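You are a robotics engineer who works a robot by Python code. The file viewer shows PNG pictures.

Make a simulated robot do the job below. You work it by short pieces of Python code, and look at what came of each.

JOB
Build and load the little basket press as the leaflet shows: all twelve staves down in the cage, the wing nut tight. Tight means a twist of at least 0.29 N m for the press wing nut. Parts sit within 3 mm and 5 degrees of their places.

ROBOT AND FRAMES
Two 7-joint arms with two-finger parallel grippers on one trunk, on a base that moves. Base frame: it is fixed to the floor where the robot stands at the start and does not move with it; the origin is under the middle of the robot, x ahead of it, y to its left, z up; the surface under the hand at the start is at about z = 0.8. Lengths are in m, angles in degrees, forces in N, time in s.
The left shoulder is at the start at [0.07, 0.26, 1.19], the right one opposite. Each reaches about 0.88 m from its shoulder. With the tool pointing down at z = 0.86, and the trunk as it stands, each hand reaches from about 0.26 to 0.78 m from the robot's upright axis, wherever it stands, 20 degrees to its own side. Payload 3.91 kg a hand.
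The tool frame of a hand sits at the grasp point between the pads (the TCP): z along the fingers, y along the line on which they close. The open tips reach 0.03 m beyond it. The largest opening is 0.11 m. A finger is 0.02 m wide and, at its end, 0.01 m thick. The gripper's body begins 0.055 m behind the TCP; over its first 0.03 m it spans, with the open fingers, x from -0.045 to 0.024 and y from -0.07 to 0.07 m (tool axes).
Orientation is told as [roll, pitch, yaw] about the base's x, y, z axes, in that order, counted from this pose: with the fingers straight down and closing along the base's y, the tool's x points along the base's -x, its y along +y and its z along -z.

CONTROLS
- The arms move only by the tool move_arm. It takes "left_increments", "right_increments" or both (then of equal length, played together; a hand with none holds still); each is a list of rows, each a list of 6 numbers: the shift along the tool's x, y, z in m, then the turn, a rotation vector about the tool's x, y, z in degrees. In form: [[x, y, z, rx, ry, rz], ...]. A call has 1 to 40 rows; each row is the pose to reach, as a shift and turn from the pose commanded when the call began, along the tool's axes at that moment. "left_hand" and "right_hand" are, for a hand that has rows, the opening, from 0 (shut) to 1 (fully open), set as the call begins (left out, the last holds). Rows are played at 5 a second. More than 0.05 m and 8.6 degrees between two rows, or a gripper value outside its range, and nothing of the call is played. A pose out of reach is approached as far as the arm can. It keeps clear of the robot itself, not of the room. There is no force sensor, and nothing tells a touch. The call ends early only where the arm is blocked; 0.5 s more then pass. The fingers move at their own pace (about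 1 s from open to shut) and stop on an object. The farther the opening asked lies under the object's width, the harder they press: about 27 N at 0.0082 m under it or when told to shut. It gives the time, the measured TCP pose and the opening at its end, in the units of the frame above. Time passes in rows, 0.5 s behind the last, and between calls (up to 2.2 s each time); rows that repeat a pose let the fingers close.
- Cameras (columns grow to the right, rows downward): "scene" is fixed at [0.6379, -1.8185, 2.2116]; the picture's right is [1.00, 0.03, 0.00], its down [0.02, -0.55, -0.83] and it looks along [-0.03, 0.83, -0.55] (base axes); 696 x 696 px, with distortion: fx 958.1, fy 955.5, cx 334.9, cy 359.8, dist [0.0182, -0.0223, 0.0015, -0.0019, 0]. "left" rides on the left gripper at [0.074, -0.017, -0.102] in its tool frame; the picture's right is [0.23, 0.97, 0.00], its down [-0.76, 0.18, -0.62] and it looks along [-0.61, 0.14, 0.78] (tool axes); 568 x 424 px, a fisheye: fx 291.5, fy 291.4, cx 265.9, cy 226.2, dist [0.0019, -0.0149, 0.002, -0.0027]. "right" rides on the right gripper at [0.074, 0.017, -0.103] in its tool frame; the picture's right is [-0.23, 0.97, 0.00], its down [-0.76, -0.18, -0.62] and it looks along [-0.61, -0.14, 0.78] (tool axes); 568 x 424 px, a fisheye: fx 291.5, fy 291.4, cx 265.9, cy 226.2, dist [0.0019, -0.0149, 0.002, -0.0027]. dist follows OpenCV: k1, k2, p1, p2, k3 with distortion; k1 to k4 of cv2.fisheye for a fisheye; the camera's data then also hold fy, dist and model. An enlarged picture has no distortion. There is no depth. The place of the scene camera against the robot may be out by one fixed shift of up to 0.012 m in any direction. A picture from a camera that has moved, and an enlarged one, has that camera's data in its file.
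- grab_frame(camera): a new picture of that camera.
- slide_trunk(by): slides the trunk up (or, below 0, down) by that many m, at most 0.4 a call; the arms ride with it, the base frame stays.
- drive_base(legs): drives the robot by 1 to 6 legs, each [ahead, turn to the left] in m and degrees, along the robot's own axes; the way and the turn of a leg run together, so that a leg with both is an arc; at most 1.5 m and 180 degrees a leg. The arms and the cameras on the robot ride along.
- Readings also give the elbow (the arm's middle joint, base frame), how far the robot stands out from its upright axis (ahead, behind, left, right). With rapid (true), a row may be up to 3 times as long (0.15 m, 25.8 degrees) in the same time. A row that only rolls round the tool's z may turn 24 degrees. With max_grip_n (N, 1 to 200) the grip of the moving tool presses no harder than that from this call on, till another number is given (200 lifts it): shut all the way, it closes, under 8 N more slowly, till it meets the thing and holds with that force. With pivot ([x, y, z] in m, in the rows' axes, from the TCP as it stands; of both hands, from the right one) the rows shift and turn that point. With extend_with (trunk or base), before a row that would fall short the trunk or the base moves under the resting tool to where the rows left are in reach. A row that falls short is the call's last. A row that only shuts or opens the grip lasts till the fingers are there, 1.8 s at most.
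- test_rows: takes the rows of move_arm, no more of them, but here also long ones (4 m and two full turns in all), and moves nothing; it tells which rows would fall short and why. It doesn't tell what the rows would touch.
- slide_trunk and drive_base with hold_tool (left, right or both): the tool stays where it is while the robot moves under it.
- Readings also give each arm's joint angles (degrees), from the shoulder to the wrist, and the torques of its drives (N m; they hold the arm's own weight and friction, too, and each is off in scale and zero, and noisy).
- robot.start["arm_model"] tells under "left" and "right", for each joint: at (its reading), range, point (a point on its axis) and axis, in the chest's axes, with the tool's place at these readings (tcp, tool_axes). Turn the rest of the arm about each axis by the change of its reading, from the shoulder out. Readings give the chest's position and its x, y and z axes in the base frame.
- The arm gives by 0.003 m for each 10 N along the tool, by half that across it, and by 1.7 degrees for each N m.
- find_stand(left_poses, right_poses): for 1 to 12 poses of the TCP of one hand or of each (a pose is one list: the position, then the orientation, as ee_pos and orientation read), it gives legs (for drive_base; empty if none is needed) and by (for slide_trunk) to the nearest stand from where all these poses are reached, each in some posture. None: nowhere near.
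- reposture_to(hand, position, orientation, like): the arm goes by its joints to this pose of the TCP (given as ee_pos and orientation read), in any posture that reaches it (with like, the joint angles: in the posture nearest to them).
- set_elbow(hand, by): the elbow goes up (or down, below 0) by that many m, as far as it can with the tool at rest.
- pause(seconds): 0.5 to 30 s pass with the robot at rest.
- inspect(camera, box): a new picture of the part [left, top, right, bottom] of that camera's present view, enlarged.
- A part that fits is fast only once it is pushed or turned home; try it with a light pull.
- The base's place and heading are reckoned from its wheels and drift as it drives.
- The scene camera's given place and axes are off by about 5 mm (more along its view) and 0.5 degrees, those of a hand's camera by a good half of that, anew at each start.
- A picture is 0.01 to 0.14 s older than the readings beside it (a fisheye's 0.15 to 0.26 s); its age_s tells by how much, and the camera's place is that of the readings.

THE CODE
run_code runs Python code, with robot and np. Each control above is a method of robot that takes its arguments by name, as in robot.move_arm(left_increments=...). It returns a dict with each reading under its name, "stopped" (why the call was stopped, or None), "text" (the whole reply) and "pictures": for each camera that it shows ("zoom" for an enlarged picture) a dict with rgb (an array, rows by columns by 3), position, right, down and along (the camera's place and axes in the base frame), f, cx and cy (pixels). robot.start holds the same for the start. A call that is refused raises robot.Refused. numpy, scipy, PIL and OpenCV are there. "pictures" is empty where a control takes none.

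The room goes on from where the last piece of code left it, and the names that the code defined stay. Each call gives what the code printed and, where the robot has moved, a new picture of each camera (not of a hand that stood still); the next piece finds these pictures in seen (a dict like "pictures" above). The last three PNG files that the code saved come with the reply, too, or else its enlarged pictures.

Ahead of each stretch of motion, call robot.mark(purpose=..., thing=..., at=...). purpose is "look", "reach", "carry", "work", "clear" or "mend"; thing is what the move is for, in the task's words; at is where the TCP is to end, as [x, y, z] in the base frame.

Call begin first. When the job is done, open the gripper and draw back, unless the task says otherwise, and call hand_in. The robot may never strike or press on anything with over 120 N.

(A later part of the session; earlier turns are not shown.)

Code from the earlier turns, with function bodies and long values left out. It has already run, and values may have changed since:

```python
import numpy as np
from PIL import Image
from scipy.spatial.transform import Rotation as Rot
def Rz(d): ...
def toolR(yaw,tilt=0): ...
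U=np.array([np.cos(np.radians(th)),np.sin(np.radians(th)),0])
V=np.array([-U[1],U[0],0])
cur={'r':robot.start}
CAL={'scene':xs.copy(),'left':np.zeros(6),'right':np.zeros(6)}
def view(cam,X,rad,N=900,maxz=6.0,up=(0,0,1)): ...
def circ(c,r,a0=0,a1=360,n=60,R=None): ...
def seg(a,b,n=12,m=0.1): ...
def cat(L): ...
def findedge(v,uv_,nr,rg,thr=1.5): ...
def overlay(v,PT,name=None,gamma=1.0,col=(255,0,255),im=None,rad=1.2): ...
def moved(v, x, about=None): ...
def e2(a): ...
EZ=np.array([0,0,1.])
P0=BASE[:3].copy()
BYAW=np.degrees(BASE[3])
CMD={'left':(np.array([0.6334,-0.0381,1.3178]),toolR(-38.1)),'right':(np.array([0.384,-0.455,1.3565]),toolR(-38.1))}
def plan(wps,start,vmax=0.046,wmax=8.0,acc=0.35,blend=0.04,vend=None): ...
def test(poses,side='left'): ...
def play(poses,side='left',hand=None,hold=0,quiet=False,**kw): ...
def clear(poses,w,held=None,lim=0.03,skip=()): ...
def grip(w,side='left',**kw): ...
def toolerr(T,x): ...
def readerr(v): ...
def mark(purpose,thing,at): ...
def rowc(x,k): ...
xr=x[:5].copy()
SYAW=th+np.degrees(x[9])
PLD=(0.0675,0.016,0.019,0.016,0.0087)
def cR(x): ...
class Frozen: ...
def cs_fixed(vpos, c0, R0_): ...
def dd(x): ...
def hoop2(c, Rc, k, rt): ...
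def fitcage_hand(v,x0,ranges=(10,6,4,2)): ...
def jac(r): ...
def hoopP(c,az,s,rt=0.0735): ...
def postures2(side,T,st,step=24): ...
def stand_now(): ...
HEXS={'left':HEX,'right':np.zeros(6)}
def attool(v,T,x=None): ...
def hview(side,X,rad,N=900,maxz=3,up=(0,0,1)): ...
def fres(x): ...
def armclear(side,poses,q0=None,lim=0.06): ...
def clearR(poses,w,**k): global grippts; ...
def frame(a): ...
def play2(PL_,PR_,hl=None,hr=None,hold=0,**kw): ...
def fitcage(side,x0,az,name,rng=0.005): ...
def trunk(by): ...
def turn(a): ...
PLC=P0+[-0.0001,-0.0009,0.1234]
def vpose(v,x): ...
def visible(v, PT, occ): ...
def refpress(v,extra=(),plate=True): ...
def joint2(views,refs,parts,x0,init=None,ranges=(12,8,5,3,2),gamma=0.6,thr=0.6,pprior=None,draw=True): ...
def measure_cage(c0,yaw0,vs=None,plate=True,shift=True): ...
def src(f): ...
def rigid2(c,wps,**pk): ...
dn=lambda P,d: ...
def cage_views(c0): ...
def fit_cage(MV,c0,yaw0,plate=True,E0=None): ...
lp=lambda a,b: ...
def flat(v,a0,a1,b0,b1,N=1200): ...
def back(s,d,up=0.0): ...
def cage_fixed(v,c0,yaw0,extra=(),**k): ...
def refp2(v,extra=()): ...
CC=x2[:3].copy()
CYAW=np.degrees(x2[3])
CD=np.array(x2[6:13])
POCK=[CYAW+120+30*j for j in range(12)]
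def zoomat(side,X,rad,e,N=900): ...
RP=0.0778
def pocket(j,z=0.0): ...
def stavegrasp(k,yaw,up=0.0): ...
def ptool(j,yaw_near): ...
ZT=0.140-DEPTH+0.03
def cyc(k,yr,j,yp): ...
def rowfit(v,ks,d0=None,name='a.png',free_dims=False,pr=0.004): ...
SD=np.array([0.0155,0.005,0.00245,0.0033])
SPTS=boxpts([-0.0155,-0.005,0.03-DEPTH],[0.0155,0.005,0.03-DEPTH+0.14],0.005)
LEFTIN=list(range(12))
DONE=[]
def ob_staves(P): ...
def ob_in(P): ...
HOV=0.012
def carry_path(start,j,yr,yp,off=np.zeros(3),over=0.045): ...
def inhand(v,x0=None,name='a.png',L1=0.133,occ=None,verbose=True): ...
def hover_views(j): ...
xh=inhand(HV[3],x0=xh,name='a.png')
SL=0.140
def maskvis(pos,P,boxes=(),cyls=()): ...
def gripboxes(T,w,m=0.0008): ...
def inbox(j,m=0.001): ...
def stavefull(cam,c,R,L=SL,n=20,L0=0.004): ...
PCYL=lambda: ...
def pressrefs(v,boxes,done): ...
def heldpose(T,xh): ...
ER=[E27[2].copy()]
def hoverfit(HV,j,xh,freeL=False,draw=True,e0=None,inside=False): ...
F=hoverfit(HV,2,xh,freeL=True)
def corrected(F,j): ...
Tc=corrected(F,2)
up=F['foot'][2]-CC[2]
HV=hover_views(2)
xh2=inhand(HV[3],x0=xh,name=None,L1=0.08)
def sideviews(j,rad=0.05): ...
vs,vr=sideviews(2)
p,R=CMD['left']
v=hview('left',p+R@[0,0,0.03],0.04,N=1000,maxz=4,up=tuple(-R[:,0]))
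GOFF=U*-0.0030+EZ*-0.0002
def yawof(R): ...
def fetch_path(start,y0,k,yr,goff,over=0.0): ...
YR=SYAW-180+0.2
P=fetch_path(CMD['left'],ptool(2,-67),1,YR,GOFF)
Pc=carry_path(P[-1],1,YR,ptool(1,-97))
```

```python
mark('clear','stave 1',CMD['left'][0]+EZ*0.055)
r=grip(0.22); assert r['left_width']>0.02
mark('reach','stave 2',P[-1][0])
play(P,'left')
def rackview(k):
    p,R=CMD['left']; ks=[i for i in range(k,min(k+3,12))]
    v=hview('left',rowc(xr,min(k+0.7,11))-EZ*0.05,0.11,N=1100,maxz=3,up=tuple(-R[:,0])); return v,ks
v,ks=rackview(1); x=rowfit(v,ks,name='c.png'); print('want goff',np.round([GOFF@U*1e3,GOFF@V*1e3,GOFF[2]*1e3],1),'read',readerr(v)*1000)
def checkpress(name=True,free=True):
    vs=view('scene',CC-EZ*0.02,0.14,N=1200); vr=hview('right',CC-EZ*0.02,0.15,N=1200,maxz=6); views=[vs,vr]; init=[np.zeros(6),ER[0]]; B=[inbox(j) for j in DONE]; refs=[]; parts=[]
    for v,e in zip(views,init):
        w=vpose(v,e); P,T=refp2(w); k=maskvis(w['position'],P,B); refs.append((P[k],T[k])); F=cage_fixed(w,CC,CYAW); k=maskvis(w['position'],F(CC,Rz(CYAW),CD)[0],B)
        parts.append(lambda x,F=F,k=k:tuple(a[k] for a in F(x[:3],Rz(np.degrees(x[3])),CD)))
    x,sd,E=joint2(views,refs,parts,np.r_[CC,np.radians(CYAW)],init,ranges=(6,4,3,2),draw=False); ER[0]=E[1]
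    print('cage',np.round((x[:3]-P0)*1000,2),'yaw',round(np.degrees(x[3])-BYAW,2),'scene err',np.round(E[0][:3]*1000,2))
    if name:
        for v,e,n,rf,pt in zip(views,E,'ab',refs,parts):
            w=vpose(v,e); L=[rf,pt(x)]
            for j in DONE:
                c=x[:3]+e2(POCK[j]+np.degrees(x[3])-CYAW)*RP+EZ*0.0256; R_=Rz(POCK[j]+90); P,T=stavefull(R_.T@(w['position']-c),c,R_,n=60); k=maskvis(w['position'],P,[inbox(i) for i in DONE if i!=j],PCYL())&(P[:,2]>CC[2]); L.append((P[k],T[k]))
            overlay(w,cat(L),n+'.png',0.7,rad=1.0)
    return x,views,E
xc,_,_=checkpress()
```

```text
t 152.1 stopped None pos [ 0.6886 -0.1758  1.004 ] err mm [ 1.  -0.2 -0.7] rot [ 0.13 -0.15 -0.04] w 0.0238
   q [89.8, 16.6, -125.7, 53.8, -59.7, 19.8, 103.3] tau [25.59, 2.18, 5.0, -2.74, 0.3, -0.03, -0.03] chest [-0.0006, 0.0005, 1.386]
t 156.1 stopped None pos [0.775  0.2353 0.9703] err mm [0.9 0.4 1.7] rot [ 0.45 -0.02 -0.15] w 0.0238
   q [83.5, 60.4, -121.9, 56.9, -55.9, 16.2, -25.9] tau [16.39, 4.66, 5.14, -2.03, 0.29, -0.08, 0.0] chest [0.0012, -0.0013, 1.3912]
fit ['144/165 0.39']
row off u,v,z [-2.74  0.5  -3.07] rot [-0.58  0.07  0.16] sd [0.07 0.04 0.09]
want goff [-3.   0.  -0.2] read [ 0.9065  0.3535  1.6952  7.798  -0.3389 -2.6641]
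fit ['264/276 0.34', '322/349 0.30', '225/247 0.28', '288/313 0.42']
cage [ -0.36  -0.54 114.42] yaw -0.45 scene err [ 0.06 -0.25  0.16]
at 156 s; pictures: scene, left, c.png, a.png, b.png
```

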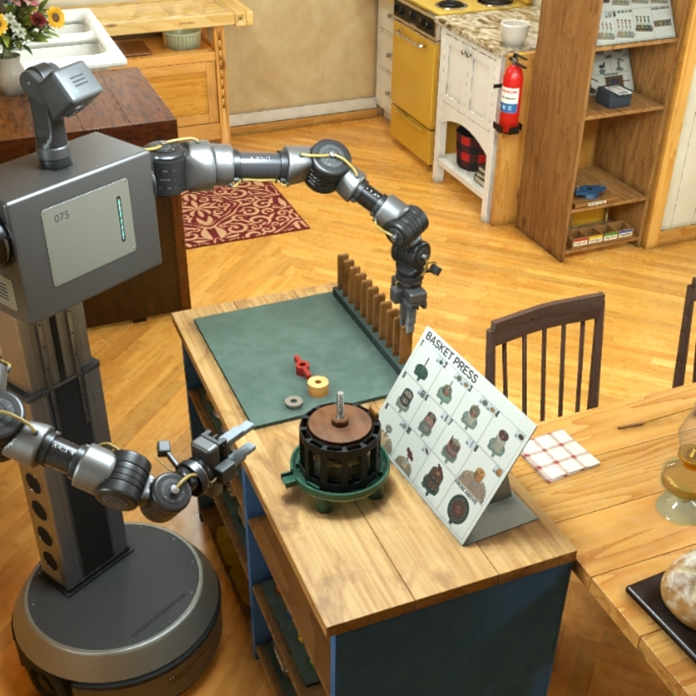

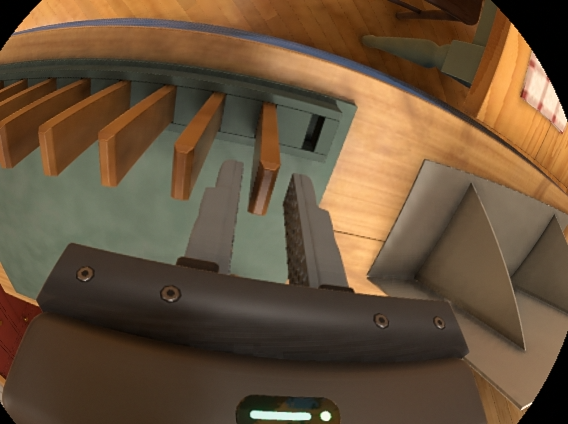

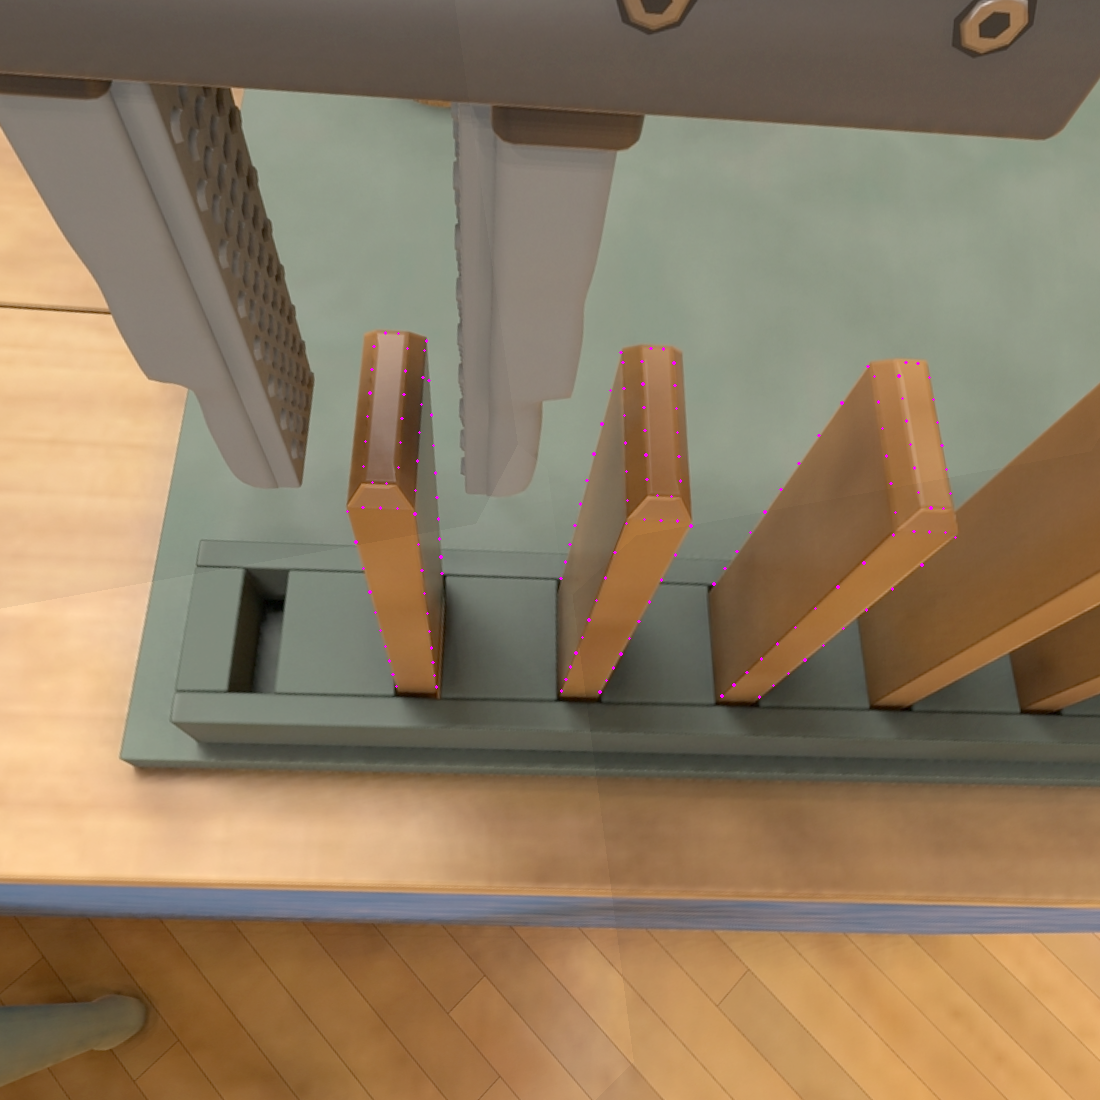

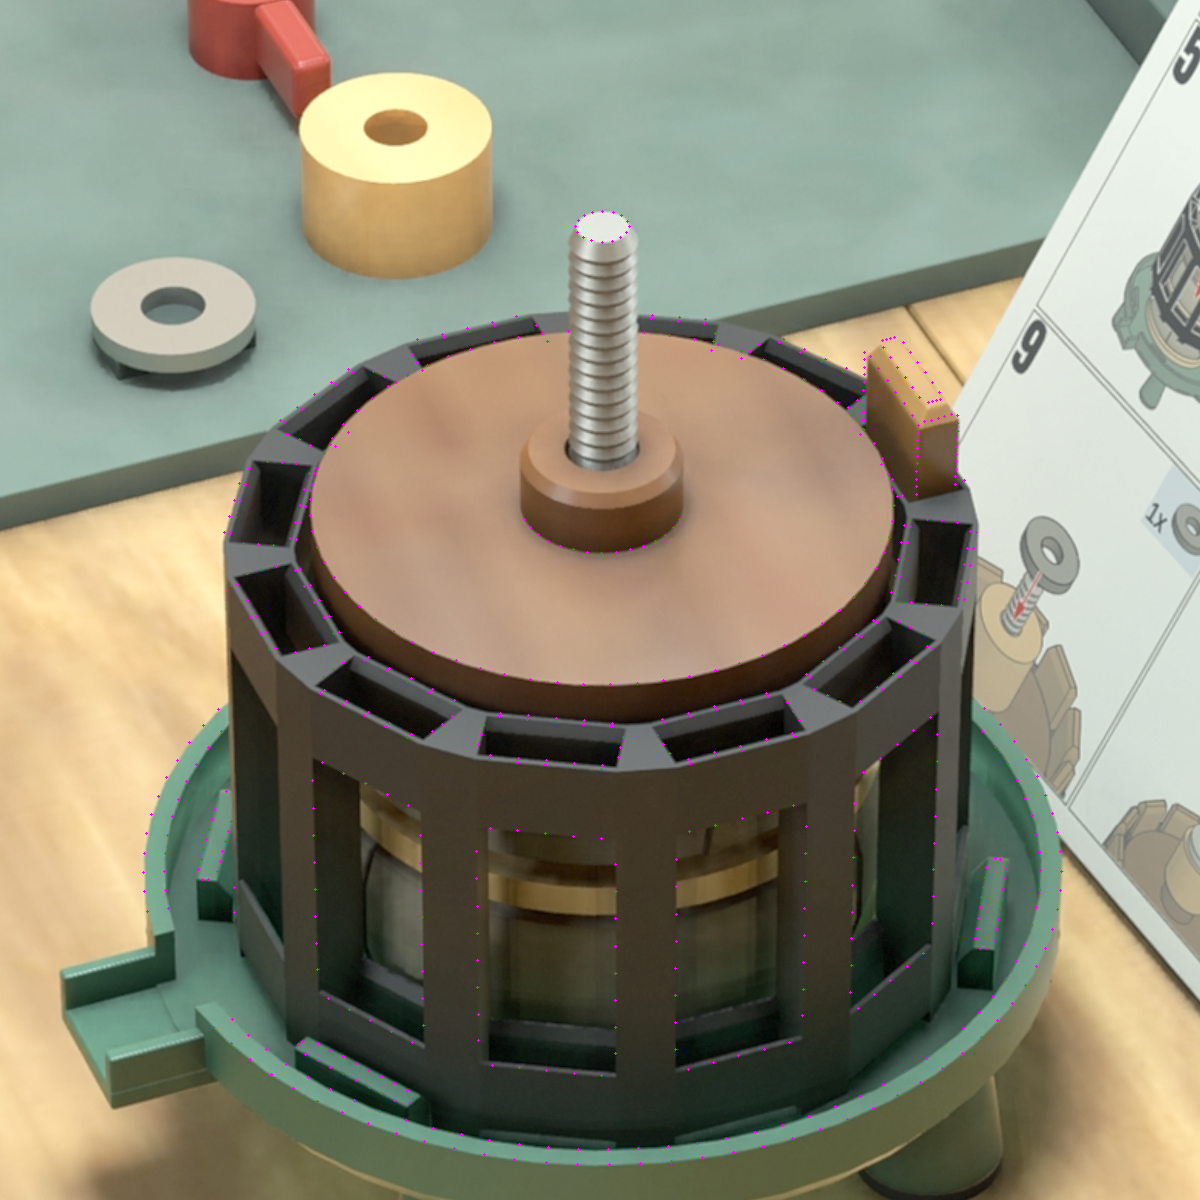

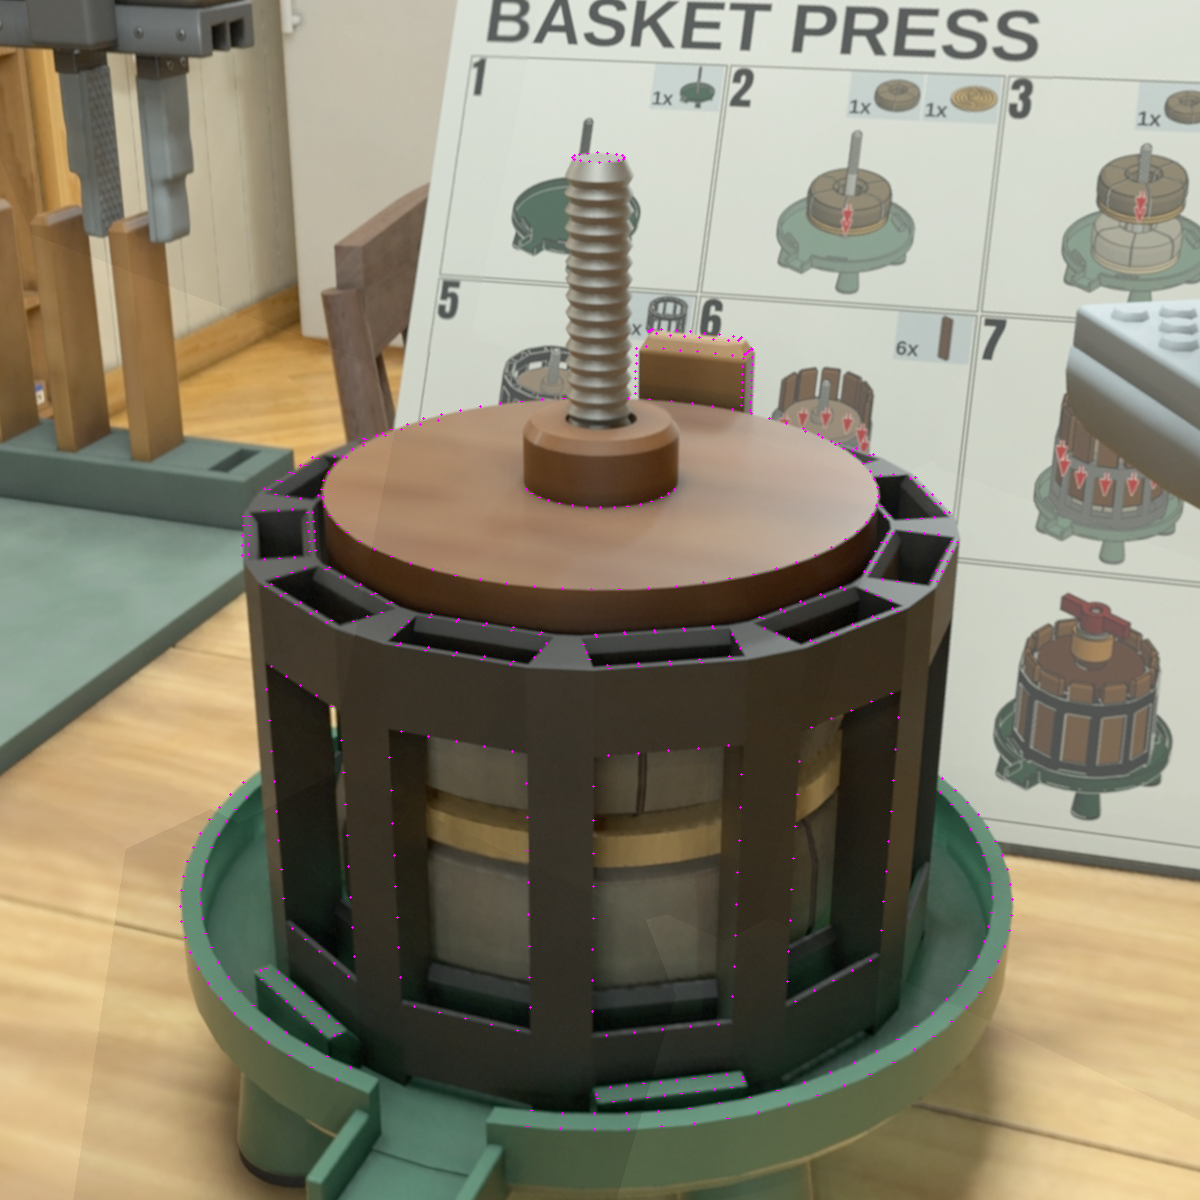

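```python
def setcage(xc):
    global CC,CYAW,POCK
    CC=xc[:3].copy(); CYAW=np.degrees(xc[3]); POCK=[CYAW+120+30*j for j in range(12)]
setcage(xc)
p,R=CMD['left']; play([(p-EZ*0.003+V*0.0004,R)],'left',quiet=True)
grip(0.0); LEFTIN.remove(1)
p,R=CMD['left']; v=hview('left',p+R@[0,0,0.06],0.06,N=1000,maxz=4,up=tuple(-R[:,0])); xh=inhand(v,L1=0.11,name=None)
assert 0.007<cur['r']['left_width']<0.011 and abs(xh[2])<0.004
TOFF=np.array([0.0015,0.0015,-0.001])     # where the hand tends to rest against its command at the press
def aim_off(j,yp,xh):
    c,Rs=heldpose((pocket(j,ZT+HOV),toolR(yp)),xh); foot=c-Rs[:,2]*SL; return -(foot-pocket(j,HOV))-TOFF
yp=ptool(1,-97); Pc=carry_path(CMD['left'],1,YR,yp,off=aim_off(1,yp,xh)); print(test(Pc))
mark('carry','stave 2',pocket(1,ZT-0.114)); play(Pc,'left')
HV=hover_views(1); xh=inhand(HV[3],x0=xh,name=None); F=hoverfit(HV,1,xh)
```

```text
t 157.5 stopped None pos [0.7749 0.237  0.967 ] err mm [1.  1.7 1.4] rot [ 0.45 -0.02 -0.05] w 0.0089
   q [82.9, 60.1, -121.9, 56.1, -55.5, 16.7, -26.1] tau [15.98, 4.1, 4.93, -1.76, 0.28, -0.09, -0.01] chest [0.0007, -0.0016, 1.3912]
fit ['73/91 0.55']
in hand [ 0.12 -0.36 -1.9 ] [-0.37 -0.54  0.18] sd [0.17 0.05 0.29] [0.06 0.19 0.1 ]
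every row is in reach
t 161.5 stopped None pos [ 0.6942 -0.214   1.1317] err mm [ 1.6  0.1 -1. ] rot [ 0.42  0.15 -0.22] w 0.0089
   q [100.0, 10.4, -125.2, 45.8, -72.3, 30.0, 66.9] tau [26.6, 1.18, 4.21, -3.31, 0.29, 0.0, -0.07] chest [0.0008, -0.0006, 1.388]
fit ['74/91 0.28']
in hand [ 1.09 -0.57 -4.01] [-0.42 -0.7  -0.02] sd [0.17 0.05 0.29] [0.04 0.16 0.09]
fit ['424/472 0.47']
fit ['523/617 0.29', '81/101 0.39', '430/472 0.48', '80/86 0.37', '453/558 0.32', '54/91 0.77']
foot rad -0.56 tan 1.10 up 13.62 | top rad -0.24 tan 1.72 | yaw -0.17 | L 140.0
tool err [ 2.2  1.2 -0.5  6.   6.7 -5.7] read [ 1.6  0.1 -1.   7.4  2.6 -3.8]
at 162 s; pictures: scene, left, a.png, b.png, c.png
```

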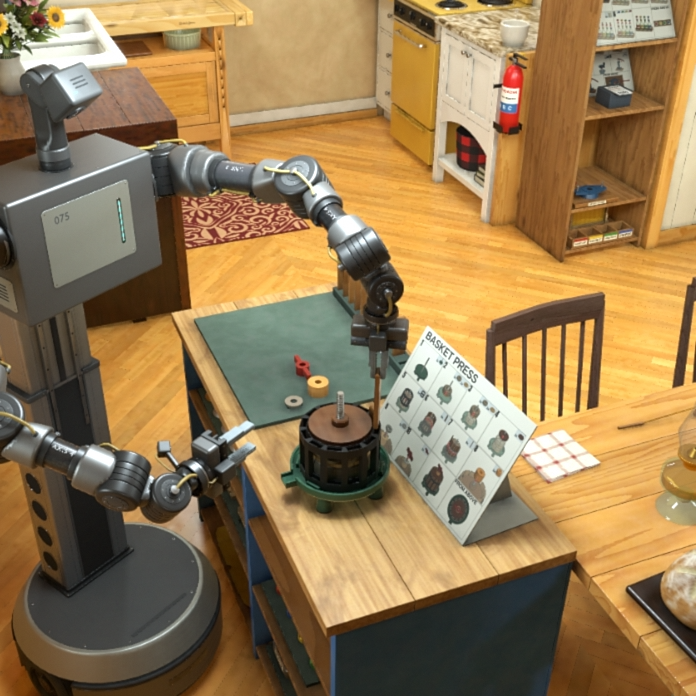

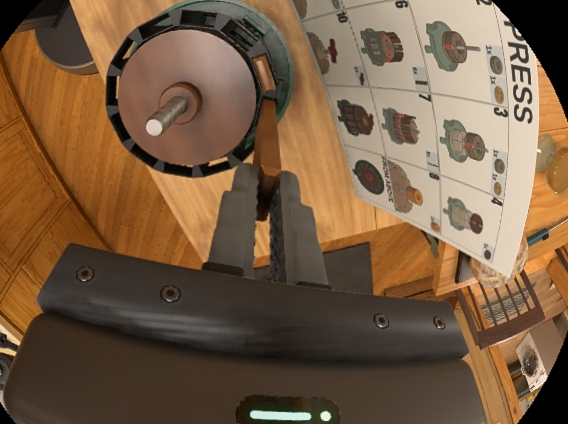

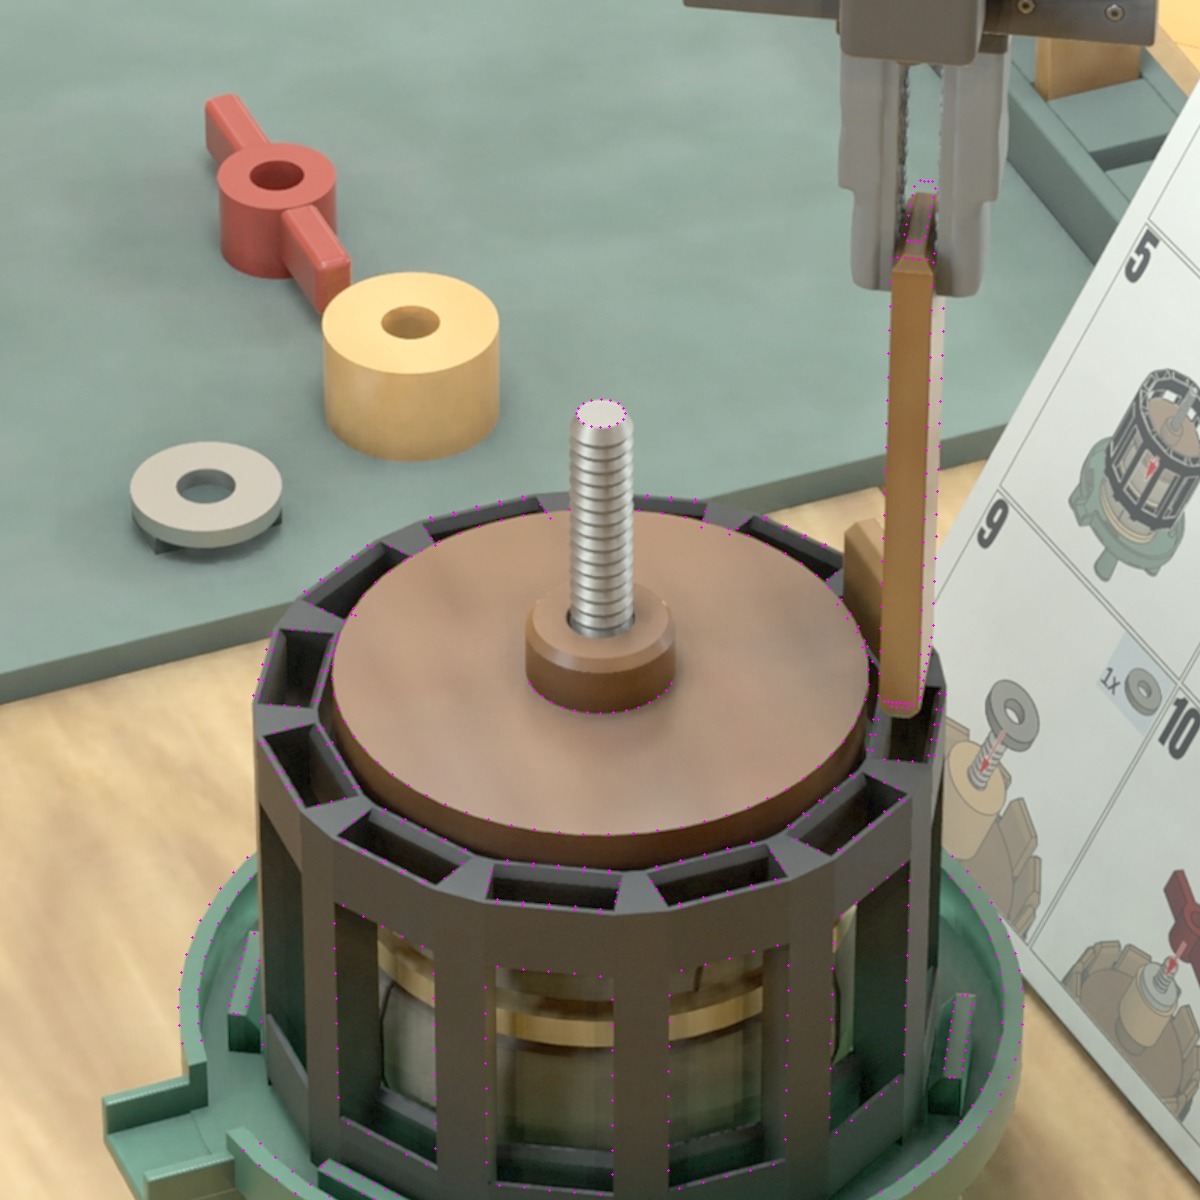

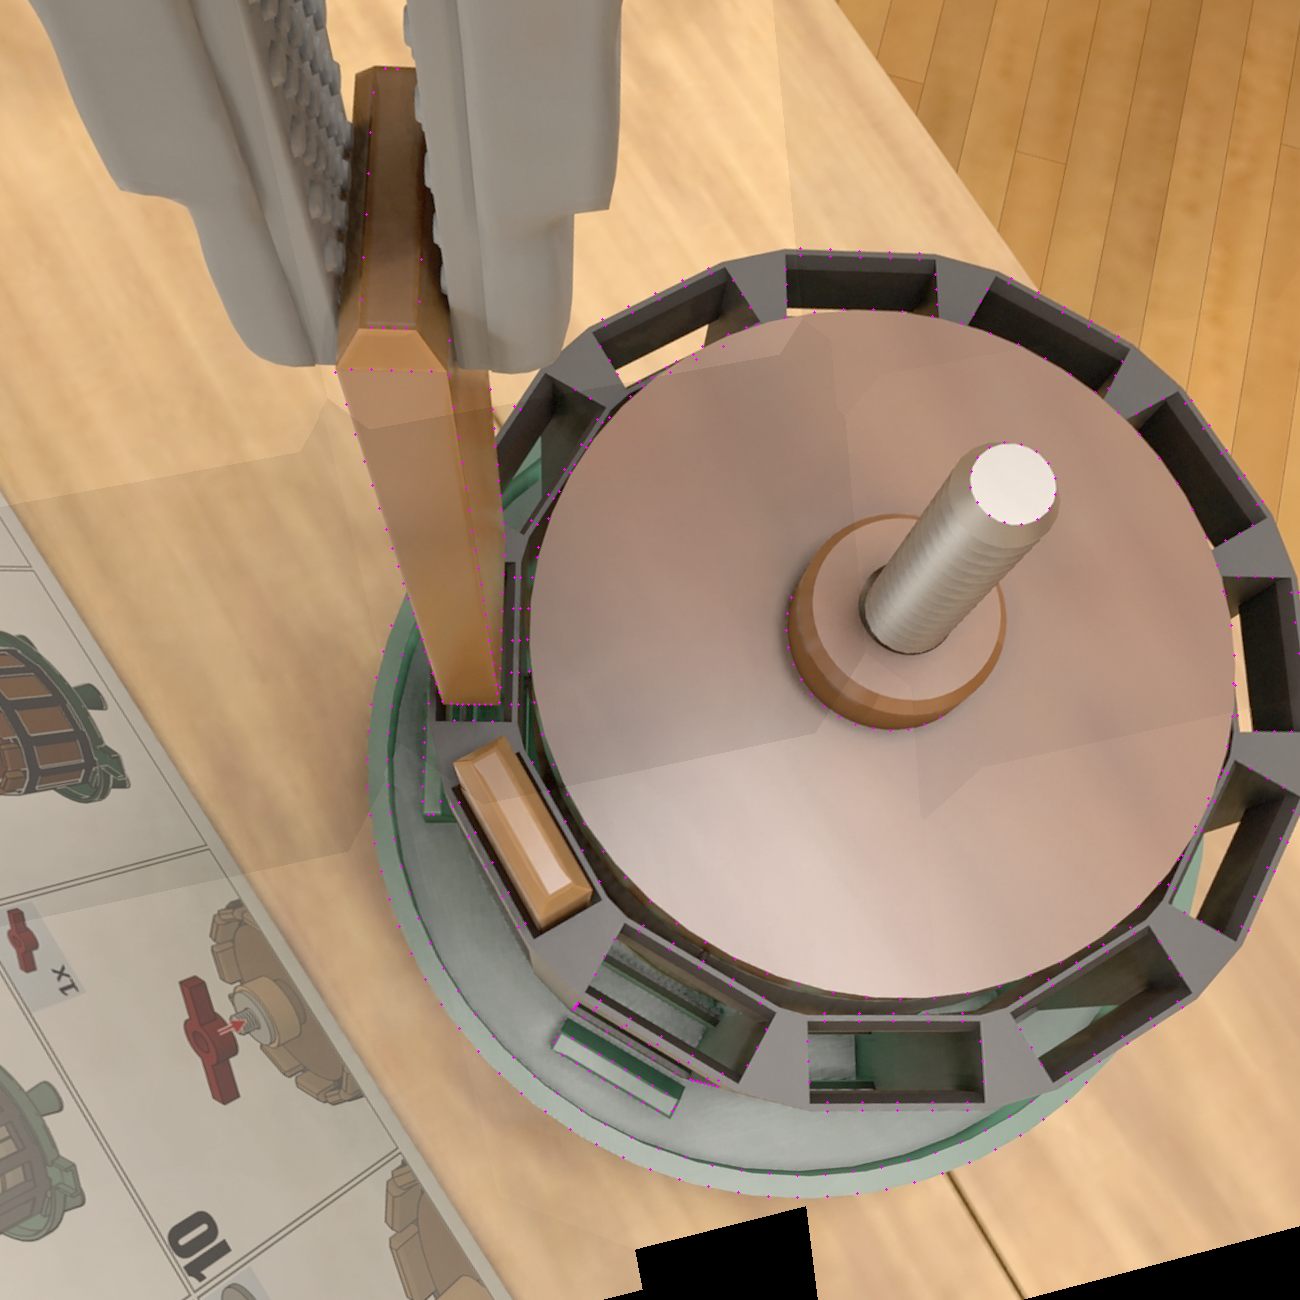

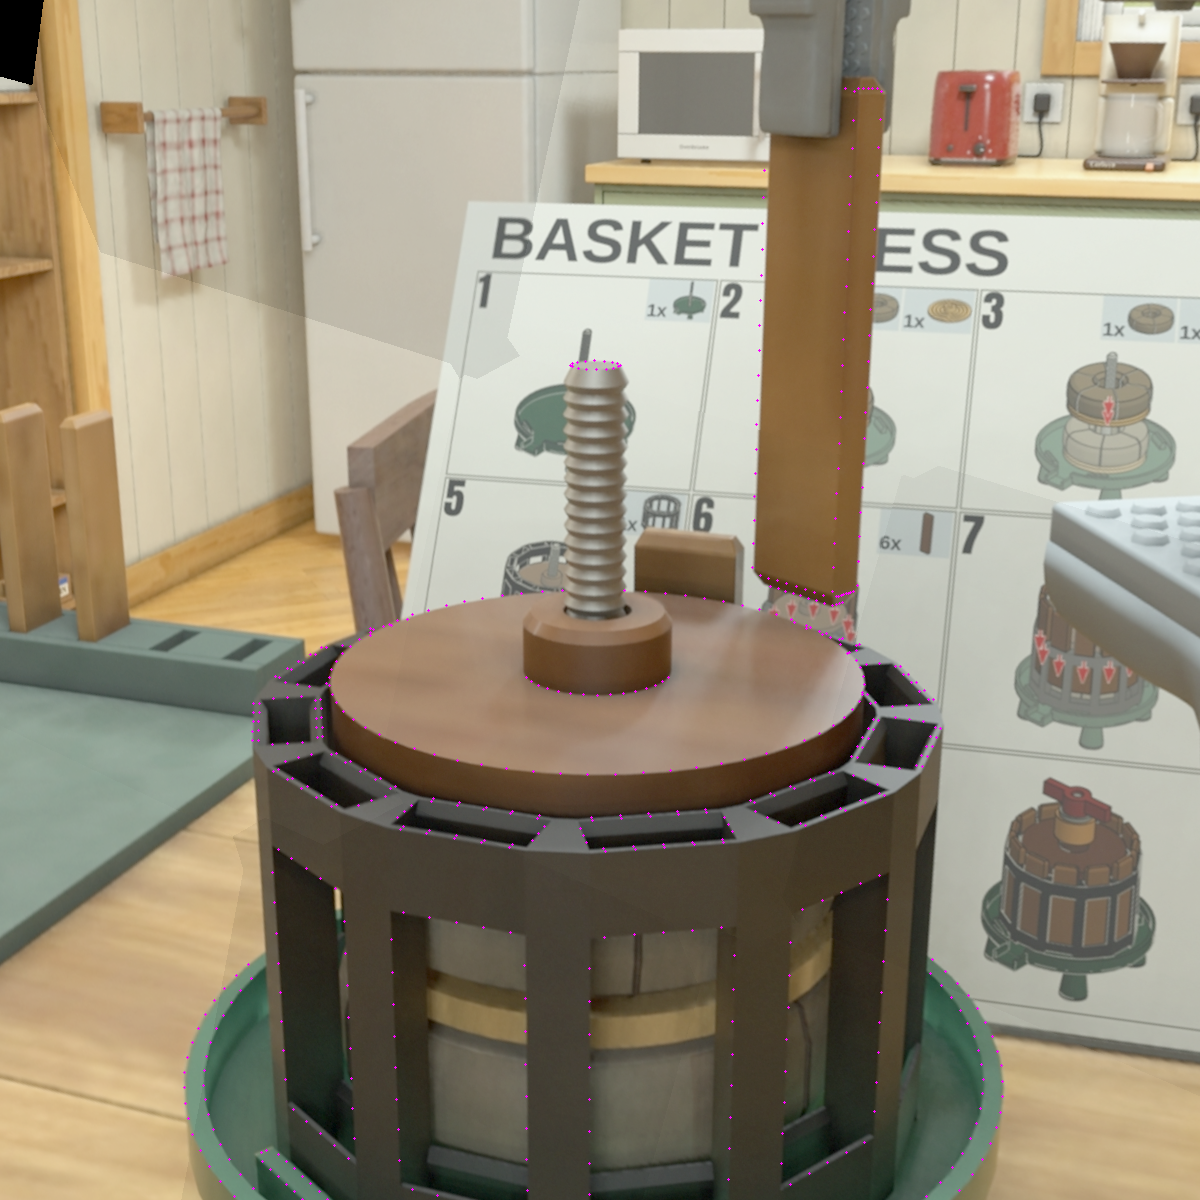

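```python
c,R_=F['c'],F['R']
def pair(X,rad=0.03,N=600):
    a=view('scene',X,rad,N=N); b=vpose(hview('right',X,rad,N=N,maxz=6),ER[0]); return a,b
ZT_,ZB_=pair(c-EZ*0.01),pair(c-EZ*0.135)
def mosaic(vs,f,name,gamma=0.7):
    ims=[np.array(overlay(v,f(v),None,gamma,rad=1.0)) for v in vs]; n=len(ims)
    Image.fromarray(np.vstack([np.hstack(ims[i:i+2]) for i in range(0,n,2)])).save(name)
mosaic(ZT_+ZB_,lambda v:cat([stavefull(R_.T@(v['position']-c),c,R_,n=50),cage_fixed(v,CC,CYAW)(CC,Rz(CYAW),CD)]),'a.png')
```

```text
at 162 s; pictures: a.png
```

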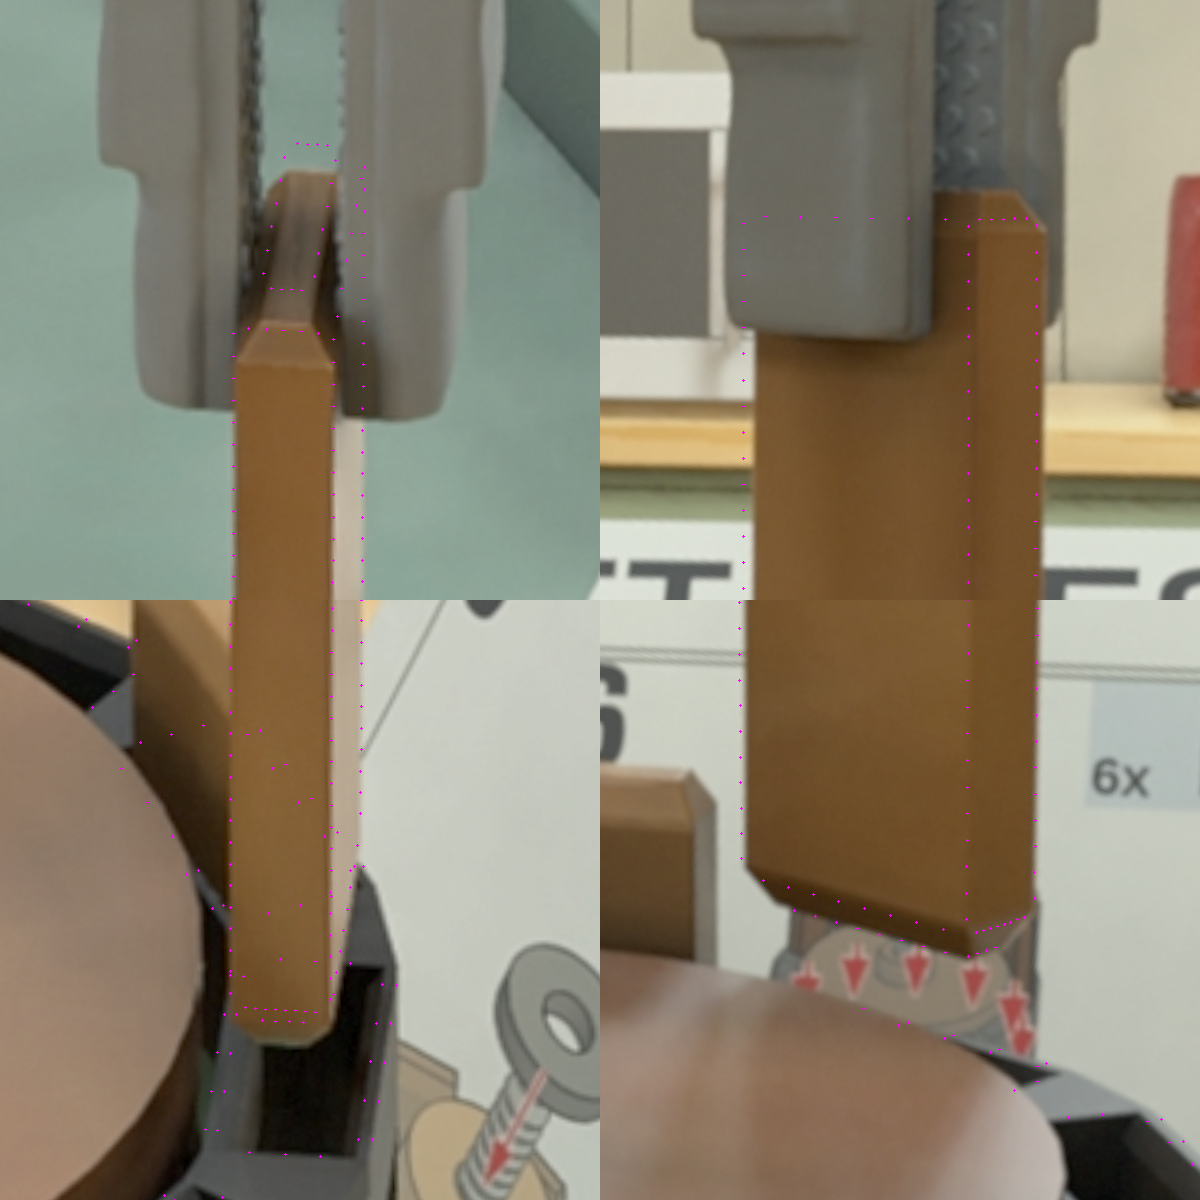

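```python
print(CAL, HEXS)
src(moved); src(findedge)
def stavefull(cam,c,R,L=SL,n=20,L0=0.004,sd=None):
    hw,ht,ci,cd=SD if sd is None else sd; W=lambda *a:c+R@np.array(a); Ls=[]
    vx=np.sign(cam[0]) if abs(cam[0])>0.0155 else 0; vy=np.sign(cam[1]) if abs(cam[1])>0.005 else 0
    for sx in (1,-1):
        for sy in (1,-1):
            if sx==vx or sy==vy: Ls.append(seg(W(sx*hw,sy*ht,-L0),W(sx*hw,sy*ht,-L+0.005),n,0))
    if cam[2]>0.02:
        for sy in (1,-1): Ls.append(seg(W(-hw+ci,sy*(ht-ci),0),W(hw-ci,sy*(ht-ci),0),6))
        for sx in (1,-1): Ls.append(seg(W(sx*(hw-ci),-ht+ci,0),W(sx*(hw-ci),ht-ci,0),6,0.2))
    else:
        if vy: Ls.append(seg(W(-hw+ci,vy*(ht-ci),0),W(hw-ci,vy*(ht-ci),0),8))
        if vx: Ls.append(seg(W(vx*(hw-ci),-ht+ci,0),W(vx*(hw-ci),ht-ci,0),6,0.2))
    if vy: Ls+=[seg(W(-hw,vy*ht,-cd),W(hw,vy*ht,-cd),6),seg(W(-hw,vy*ht,-L+cd),W(hw,vy*ht,-L+cd),8)]
    if vx: Ls+=[seg(W(vx*hw,-ht,-cd),W(vx*hw,ht,-cd),6,0.15),seg(W(vx*hw,-ht,-L+cd),W(vx*hw,ht,-L+cd),8,0.15)]
    h=cam[2]+0.14
    if vy and abs(cam[1])>0.9*h: Ls.append(seg(W(-hw+ci,vy*(ht-ci),-L),W(hw-ci,vy*(ht-ci),-L),10))
    if vx and abs(cam[0])>0.9*h: Ls.append(seg(W(vx*(hw-ci),-ht+ci,-L),W(vx*(hw-ci),ht-ci,-L),6))
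    return cat(Ls)
et=e2(POCK[1]+90)
vs,vl,vr=HV[:3]; c0=F['c']-EZ*0.0012-et*0.002; R0_=Rot.from_rotvec(e2(POCK[1])*0.007).as_matrix()@F['R']
T2=toolerr(vl['cmd'],F['e']); GB=gripboxes(T2,0.009); hb=(c0-EZ*0.07,R0_,np.array([0.017,0.0065,0.072]))
for use in ((0,2),(1,),(0,1,2)):
    views=[HV[i] for i in use]; init=[[np.zeros(6),F['e'],ER[0]][i] for i in use]; refs=[]; parts=[]
    for v,ee in zip(views,init):
        w=vpose(v,ee); refs.append(pressrefs(w,GB+[hb],DONE)); cam=R0_.T@(w['position']-c0)
        k=maskvis(w['position'],stavefull(cam,c0,R0_)[0],GB+[inbox(i) for i in DONE],PCYL())
        parts.append(lambda x,cam=cam,k=k:tuple(a[k] for a in stavefull(cam,x[:3],Rot.from_rotvec(x[3:6]).as_matrix()@R0_,x[6],sd=x[7:11])))
    x,sd,E=joint2(views,refs,parts,np.r_[c0,0,0,0,SL,SD],init,ranges=(8,6,4,3,2),draw=len(use)==3,pprior=lambda x:np.r_[(x[:3]-c0)/0.004,x[3:6]/0.02,(x[6]-SL)/0.002,(x[7:]-SD)/0.001])
    R2=Rot.from_rotvec(x[3:6]).as_matrix()@R0_; foot=x[:3]-R2[:,2]*x[6]-pocket(1); top=x[:3]-pocket(1); er=e2(POCK[1])
    print(use,'foot',np.round([foot@er*1e3,foot@et*1e3,foot[2]*1e3],2),'top',np.round([top@er*1e3,top@et*1e3,top[2]*1e3],2),'dims',np.round(x[6:]*1e3,2)); print(np.round(E*1000,1))
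```

```text
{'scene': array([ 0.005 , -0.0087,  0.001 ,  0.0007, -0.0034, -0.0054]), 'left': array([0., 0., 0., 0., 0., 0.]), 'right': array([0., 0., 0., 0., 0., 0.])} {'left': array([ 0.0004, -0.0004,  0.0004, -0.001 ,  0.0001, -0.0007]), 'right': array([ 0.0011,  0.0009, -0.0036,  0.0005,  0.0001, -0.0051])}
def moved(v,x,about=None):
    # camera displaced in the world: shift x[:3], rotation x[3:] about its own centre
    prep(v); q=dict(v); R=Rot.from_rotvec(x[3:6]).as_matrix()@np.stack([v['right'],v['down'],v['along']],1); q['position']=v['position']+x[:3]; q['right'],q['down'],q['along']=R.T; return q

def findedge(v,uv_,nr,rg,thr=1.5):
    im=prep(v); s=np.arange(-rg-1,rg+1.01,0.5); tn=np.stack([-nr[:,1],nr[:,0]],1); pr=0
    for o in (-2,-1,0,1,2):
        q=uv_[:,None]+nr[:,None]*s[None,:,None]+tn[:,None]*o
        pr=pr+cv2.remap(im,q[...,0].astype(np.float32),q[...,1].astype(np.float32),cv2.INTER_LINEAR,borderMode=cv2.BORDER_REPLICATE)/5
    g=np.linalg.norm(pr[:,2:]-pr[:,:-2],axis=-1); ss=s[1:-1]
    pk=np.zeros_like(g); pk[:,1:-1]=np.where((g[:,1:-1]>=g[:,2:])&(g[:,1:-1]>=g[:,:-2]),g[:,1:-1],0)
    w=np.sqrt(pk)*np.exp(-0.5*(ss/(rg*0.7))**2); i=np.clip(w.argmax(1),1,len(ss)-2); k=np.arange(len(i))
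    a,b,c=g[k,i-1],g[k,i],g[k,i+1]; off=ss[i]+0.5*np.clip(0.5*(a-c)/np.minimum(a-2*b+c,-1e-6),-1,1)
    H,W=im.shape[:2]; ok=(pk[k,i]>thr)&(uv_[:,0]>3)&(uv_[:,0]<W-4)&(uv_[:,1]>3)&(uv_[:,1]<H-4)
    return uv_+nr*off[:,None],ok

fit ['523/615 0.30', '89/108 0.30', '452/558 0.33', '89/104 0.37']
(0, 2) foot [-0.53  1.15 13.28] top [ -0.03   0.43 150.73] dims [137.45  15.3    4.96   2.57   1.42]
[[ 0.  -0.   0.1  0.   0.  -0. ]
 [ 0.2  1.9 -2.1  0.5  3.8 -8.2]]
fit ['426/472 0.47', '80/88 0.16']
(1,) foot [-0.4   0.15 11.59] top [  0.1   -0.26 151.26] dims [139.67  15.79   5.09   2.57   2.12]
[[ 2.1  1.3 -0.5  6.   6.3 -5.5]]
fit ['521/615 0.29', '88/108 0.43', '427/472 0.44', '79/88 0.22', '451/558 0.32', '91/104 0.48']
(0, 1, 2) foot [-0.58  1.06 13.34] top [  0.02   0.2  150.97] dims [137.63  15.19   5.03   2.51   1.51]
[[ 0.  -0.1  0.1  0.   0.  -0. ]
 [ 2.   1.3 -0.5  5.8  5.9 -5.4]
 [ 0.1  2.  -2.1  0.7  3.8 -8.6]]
at 162 s; pictures: a.png, b.png, c.png
```

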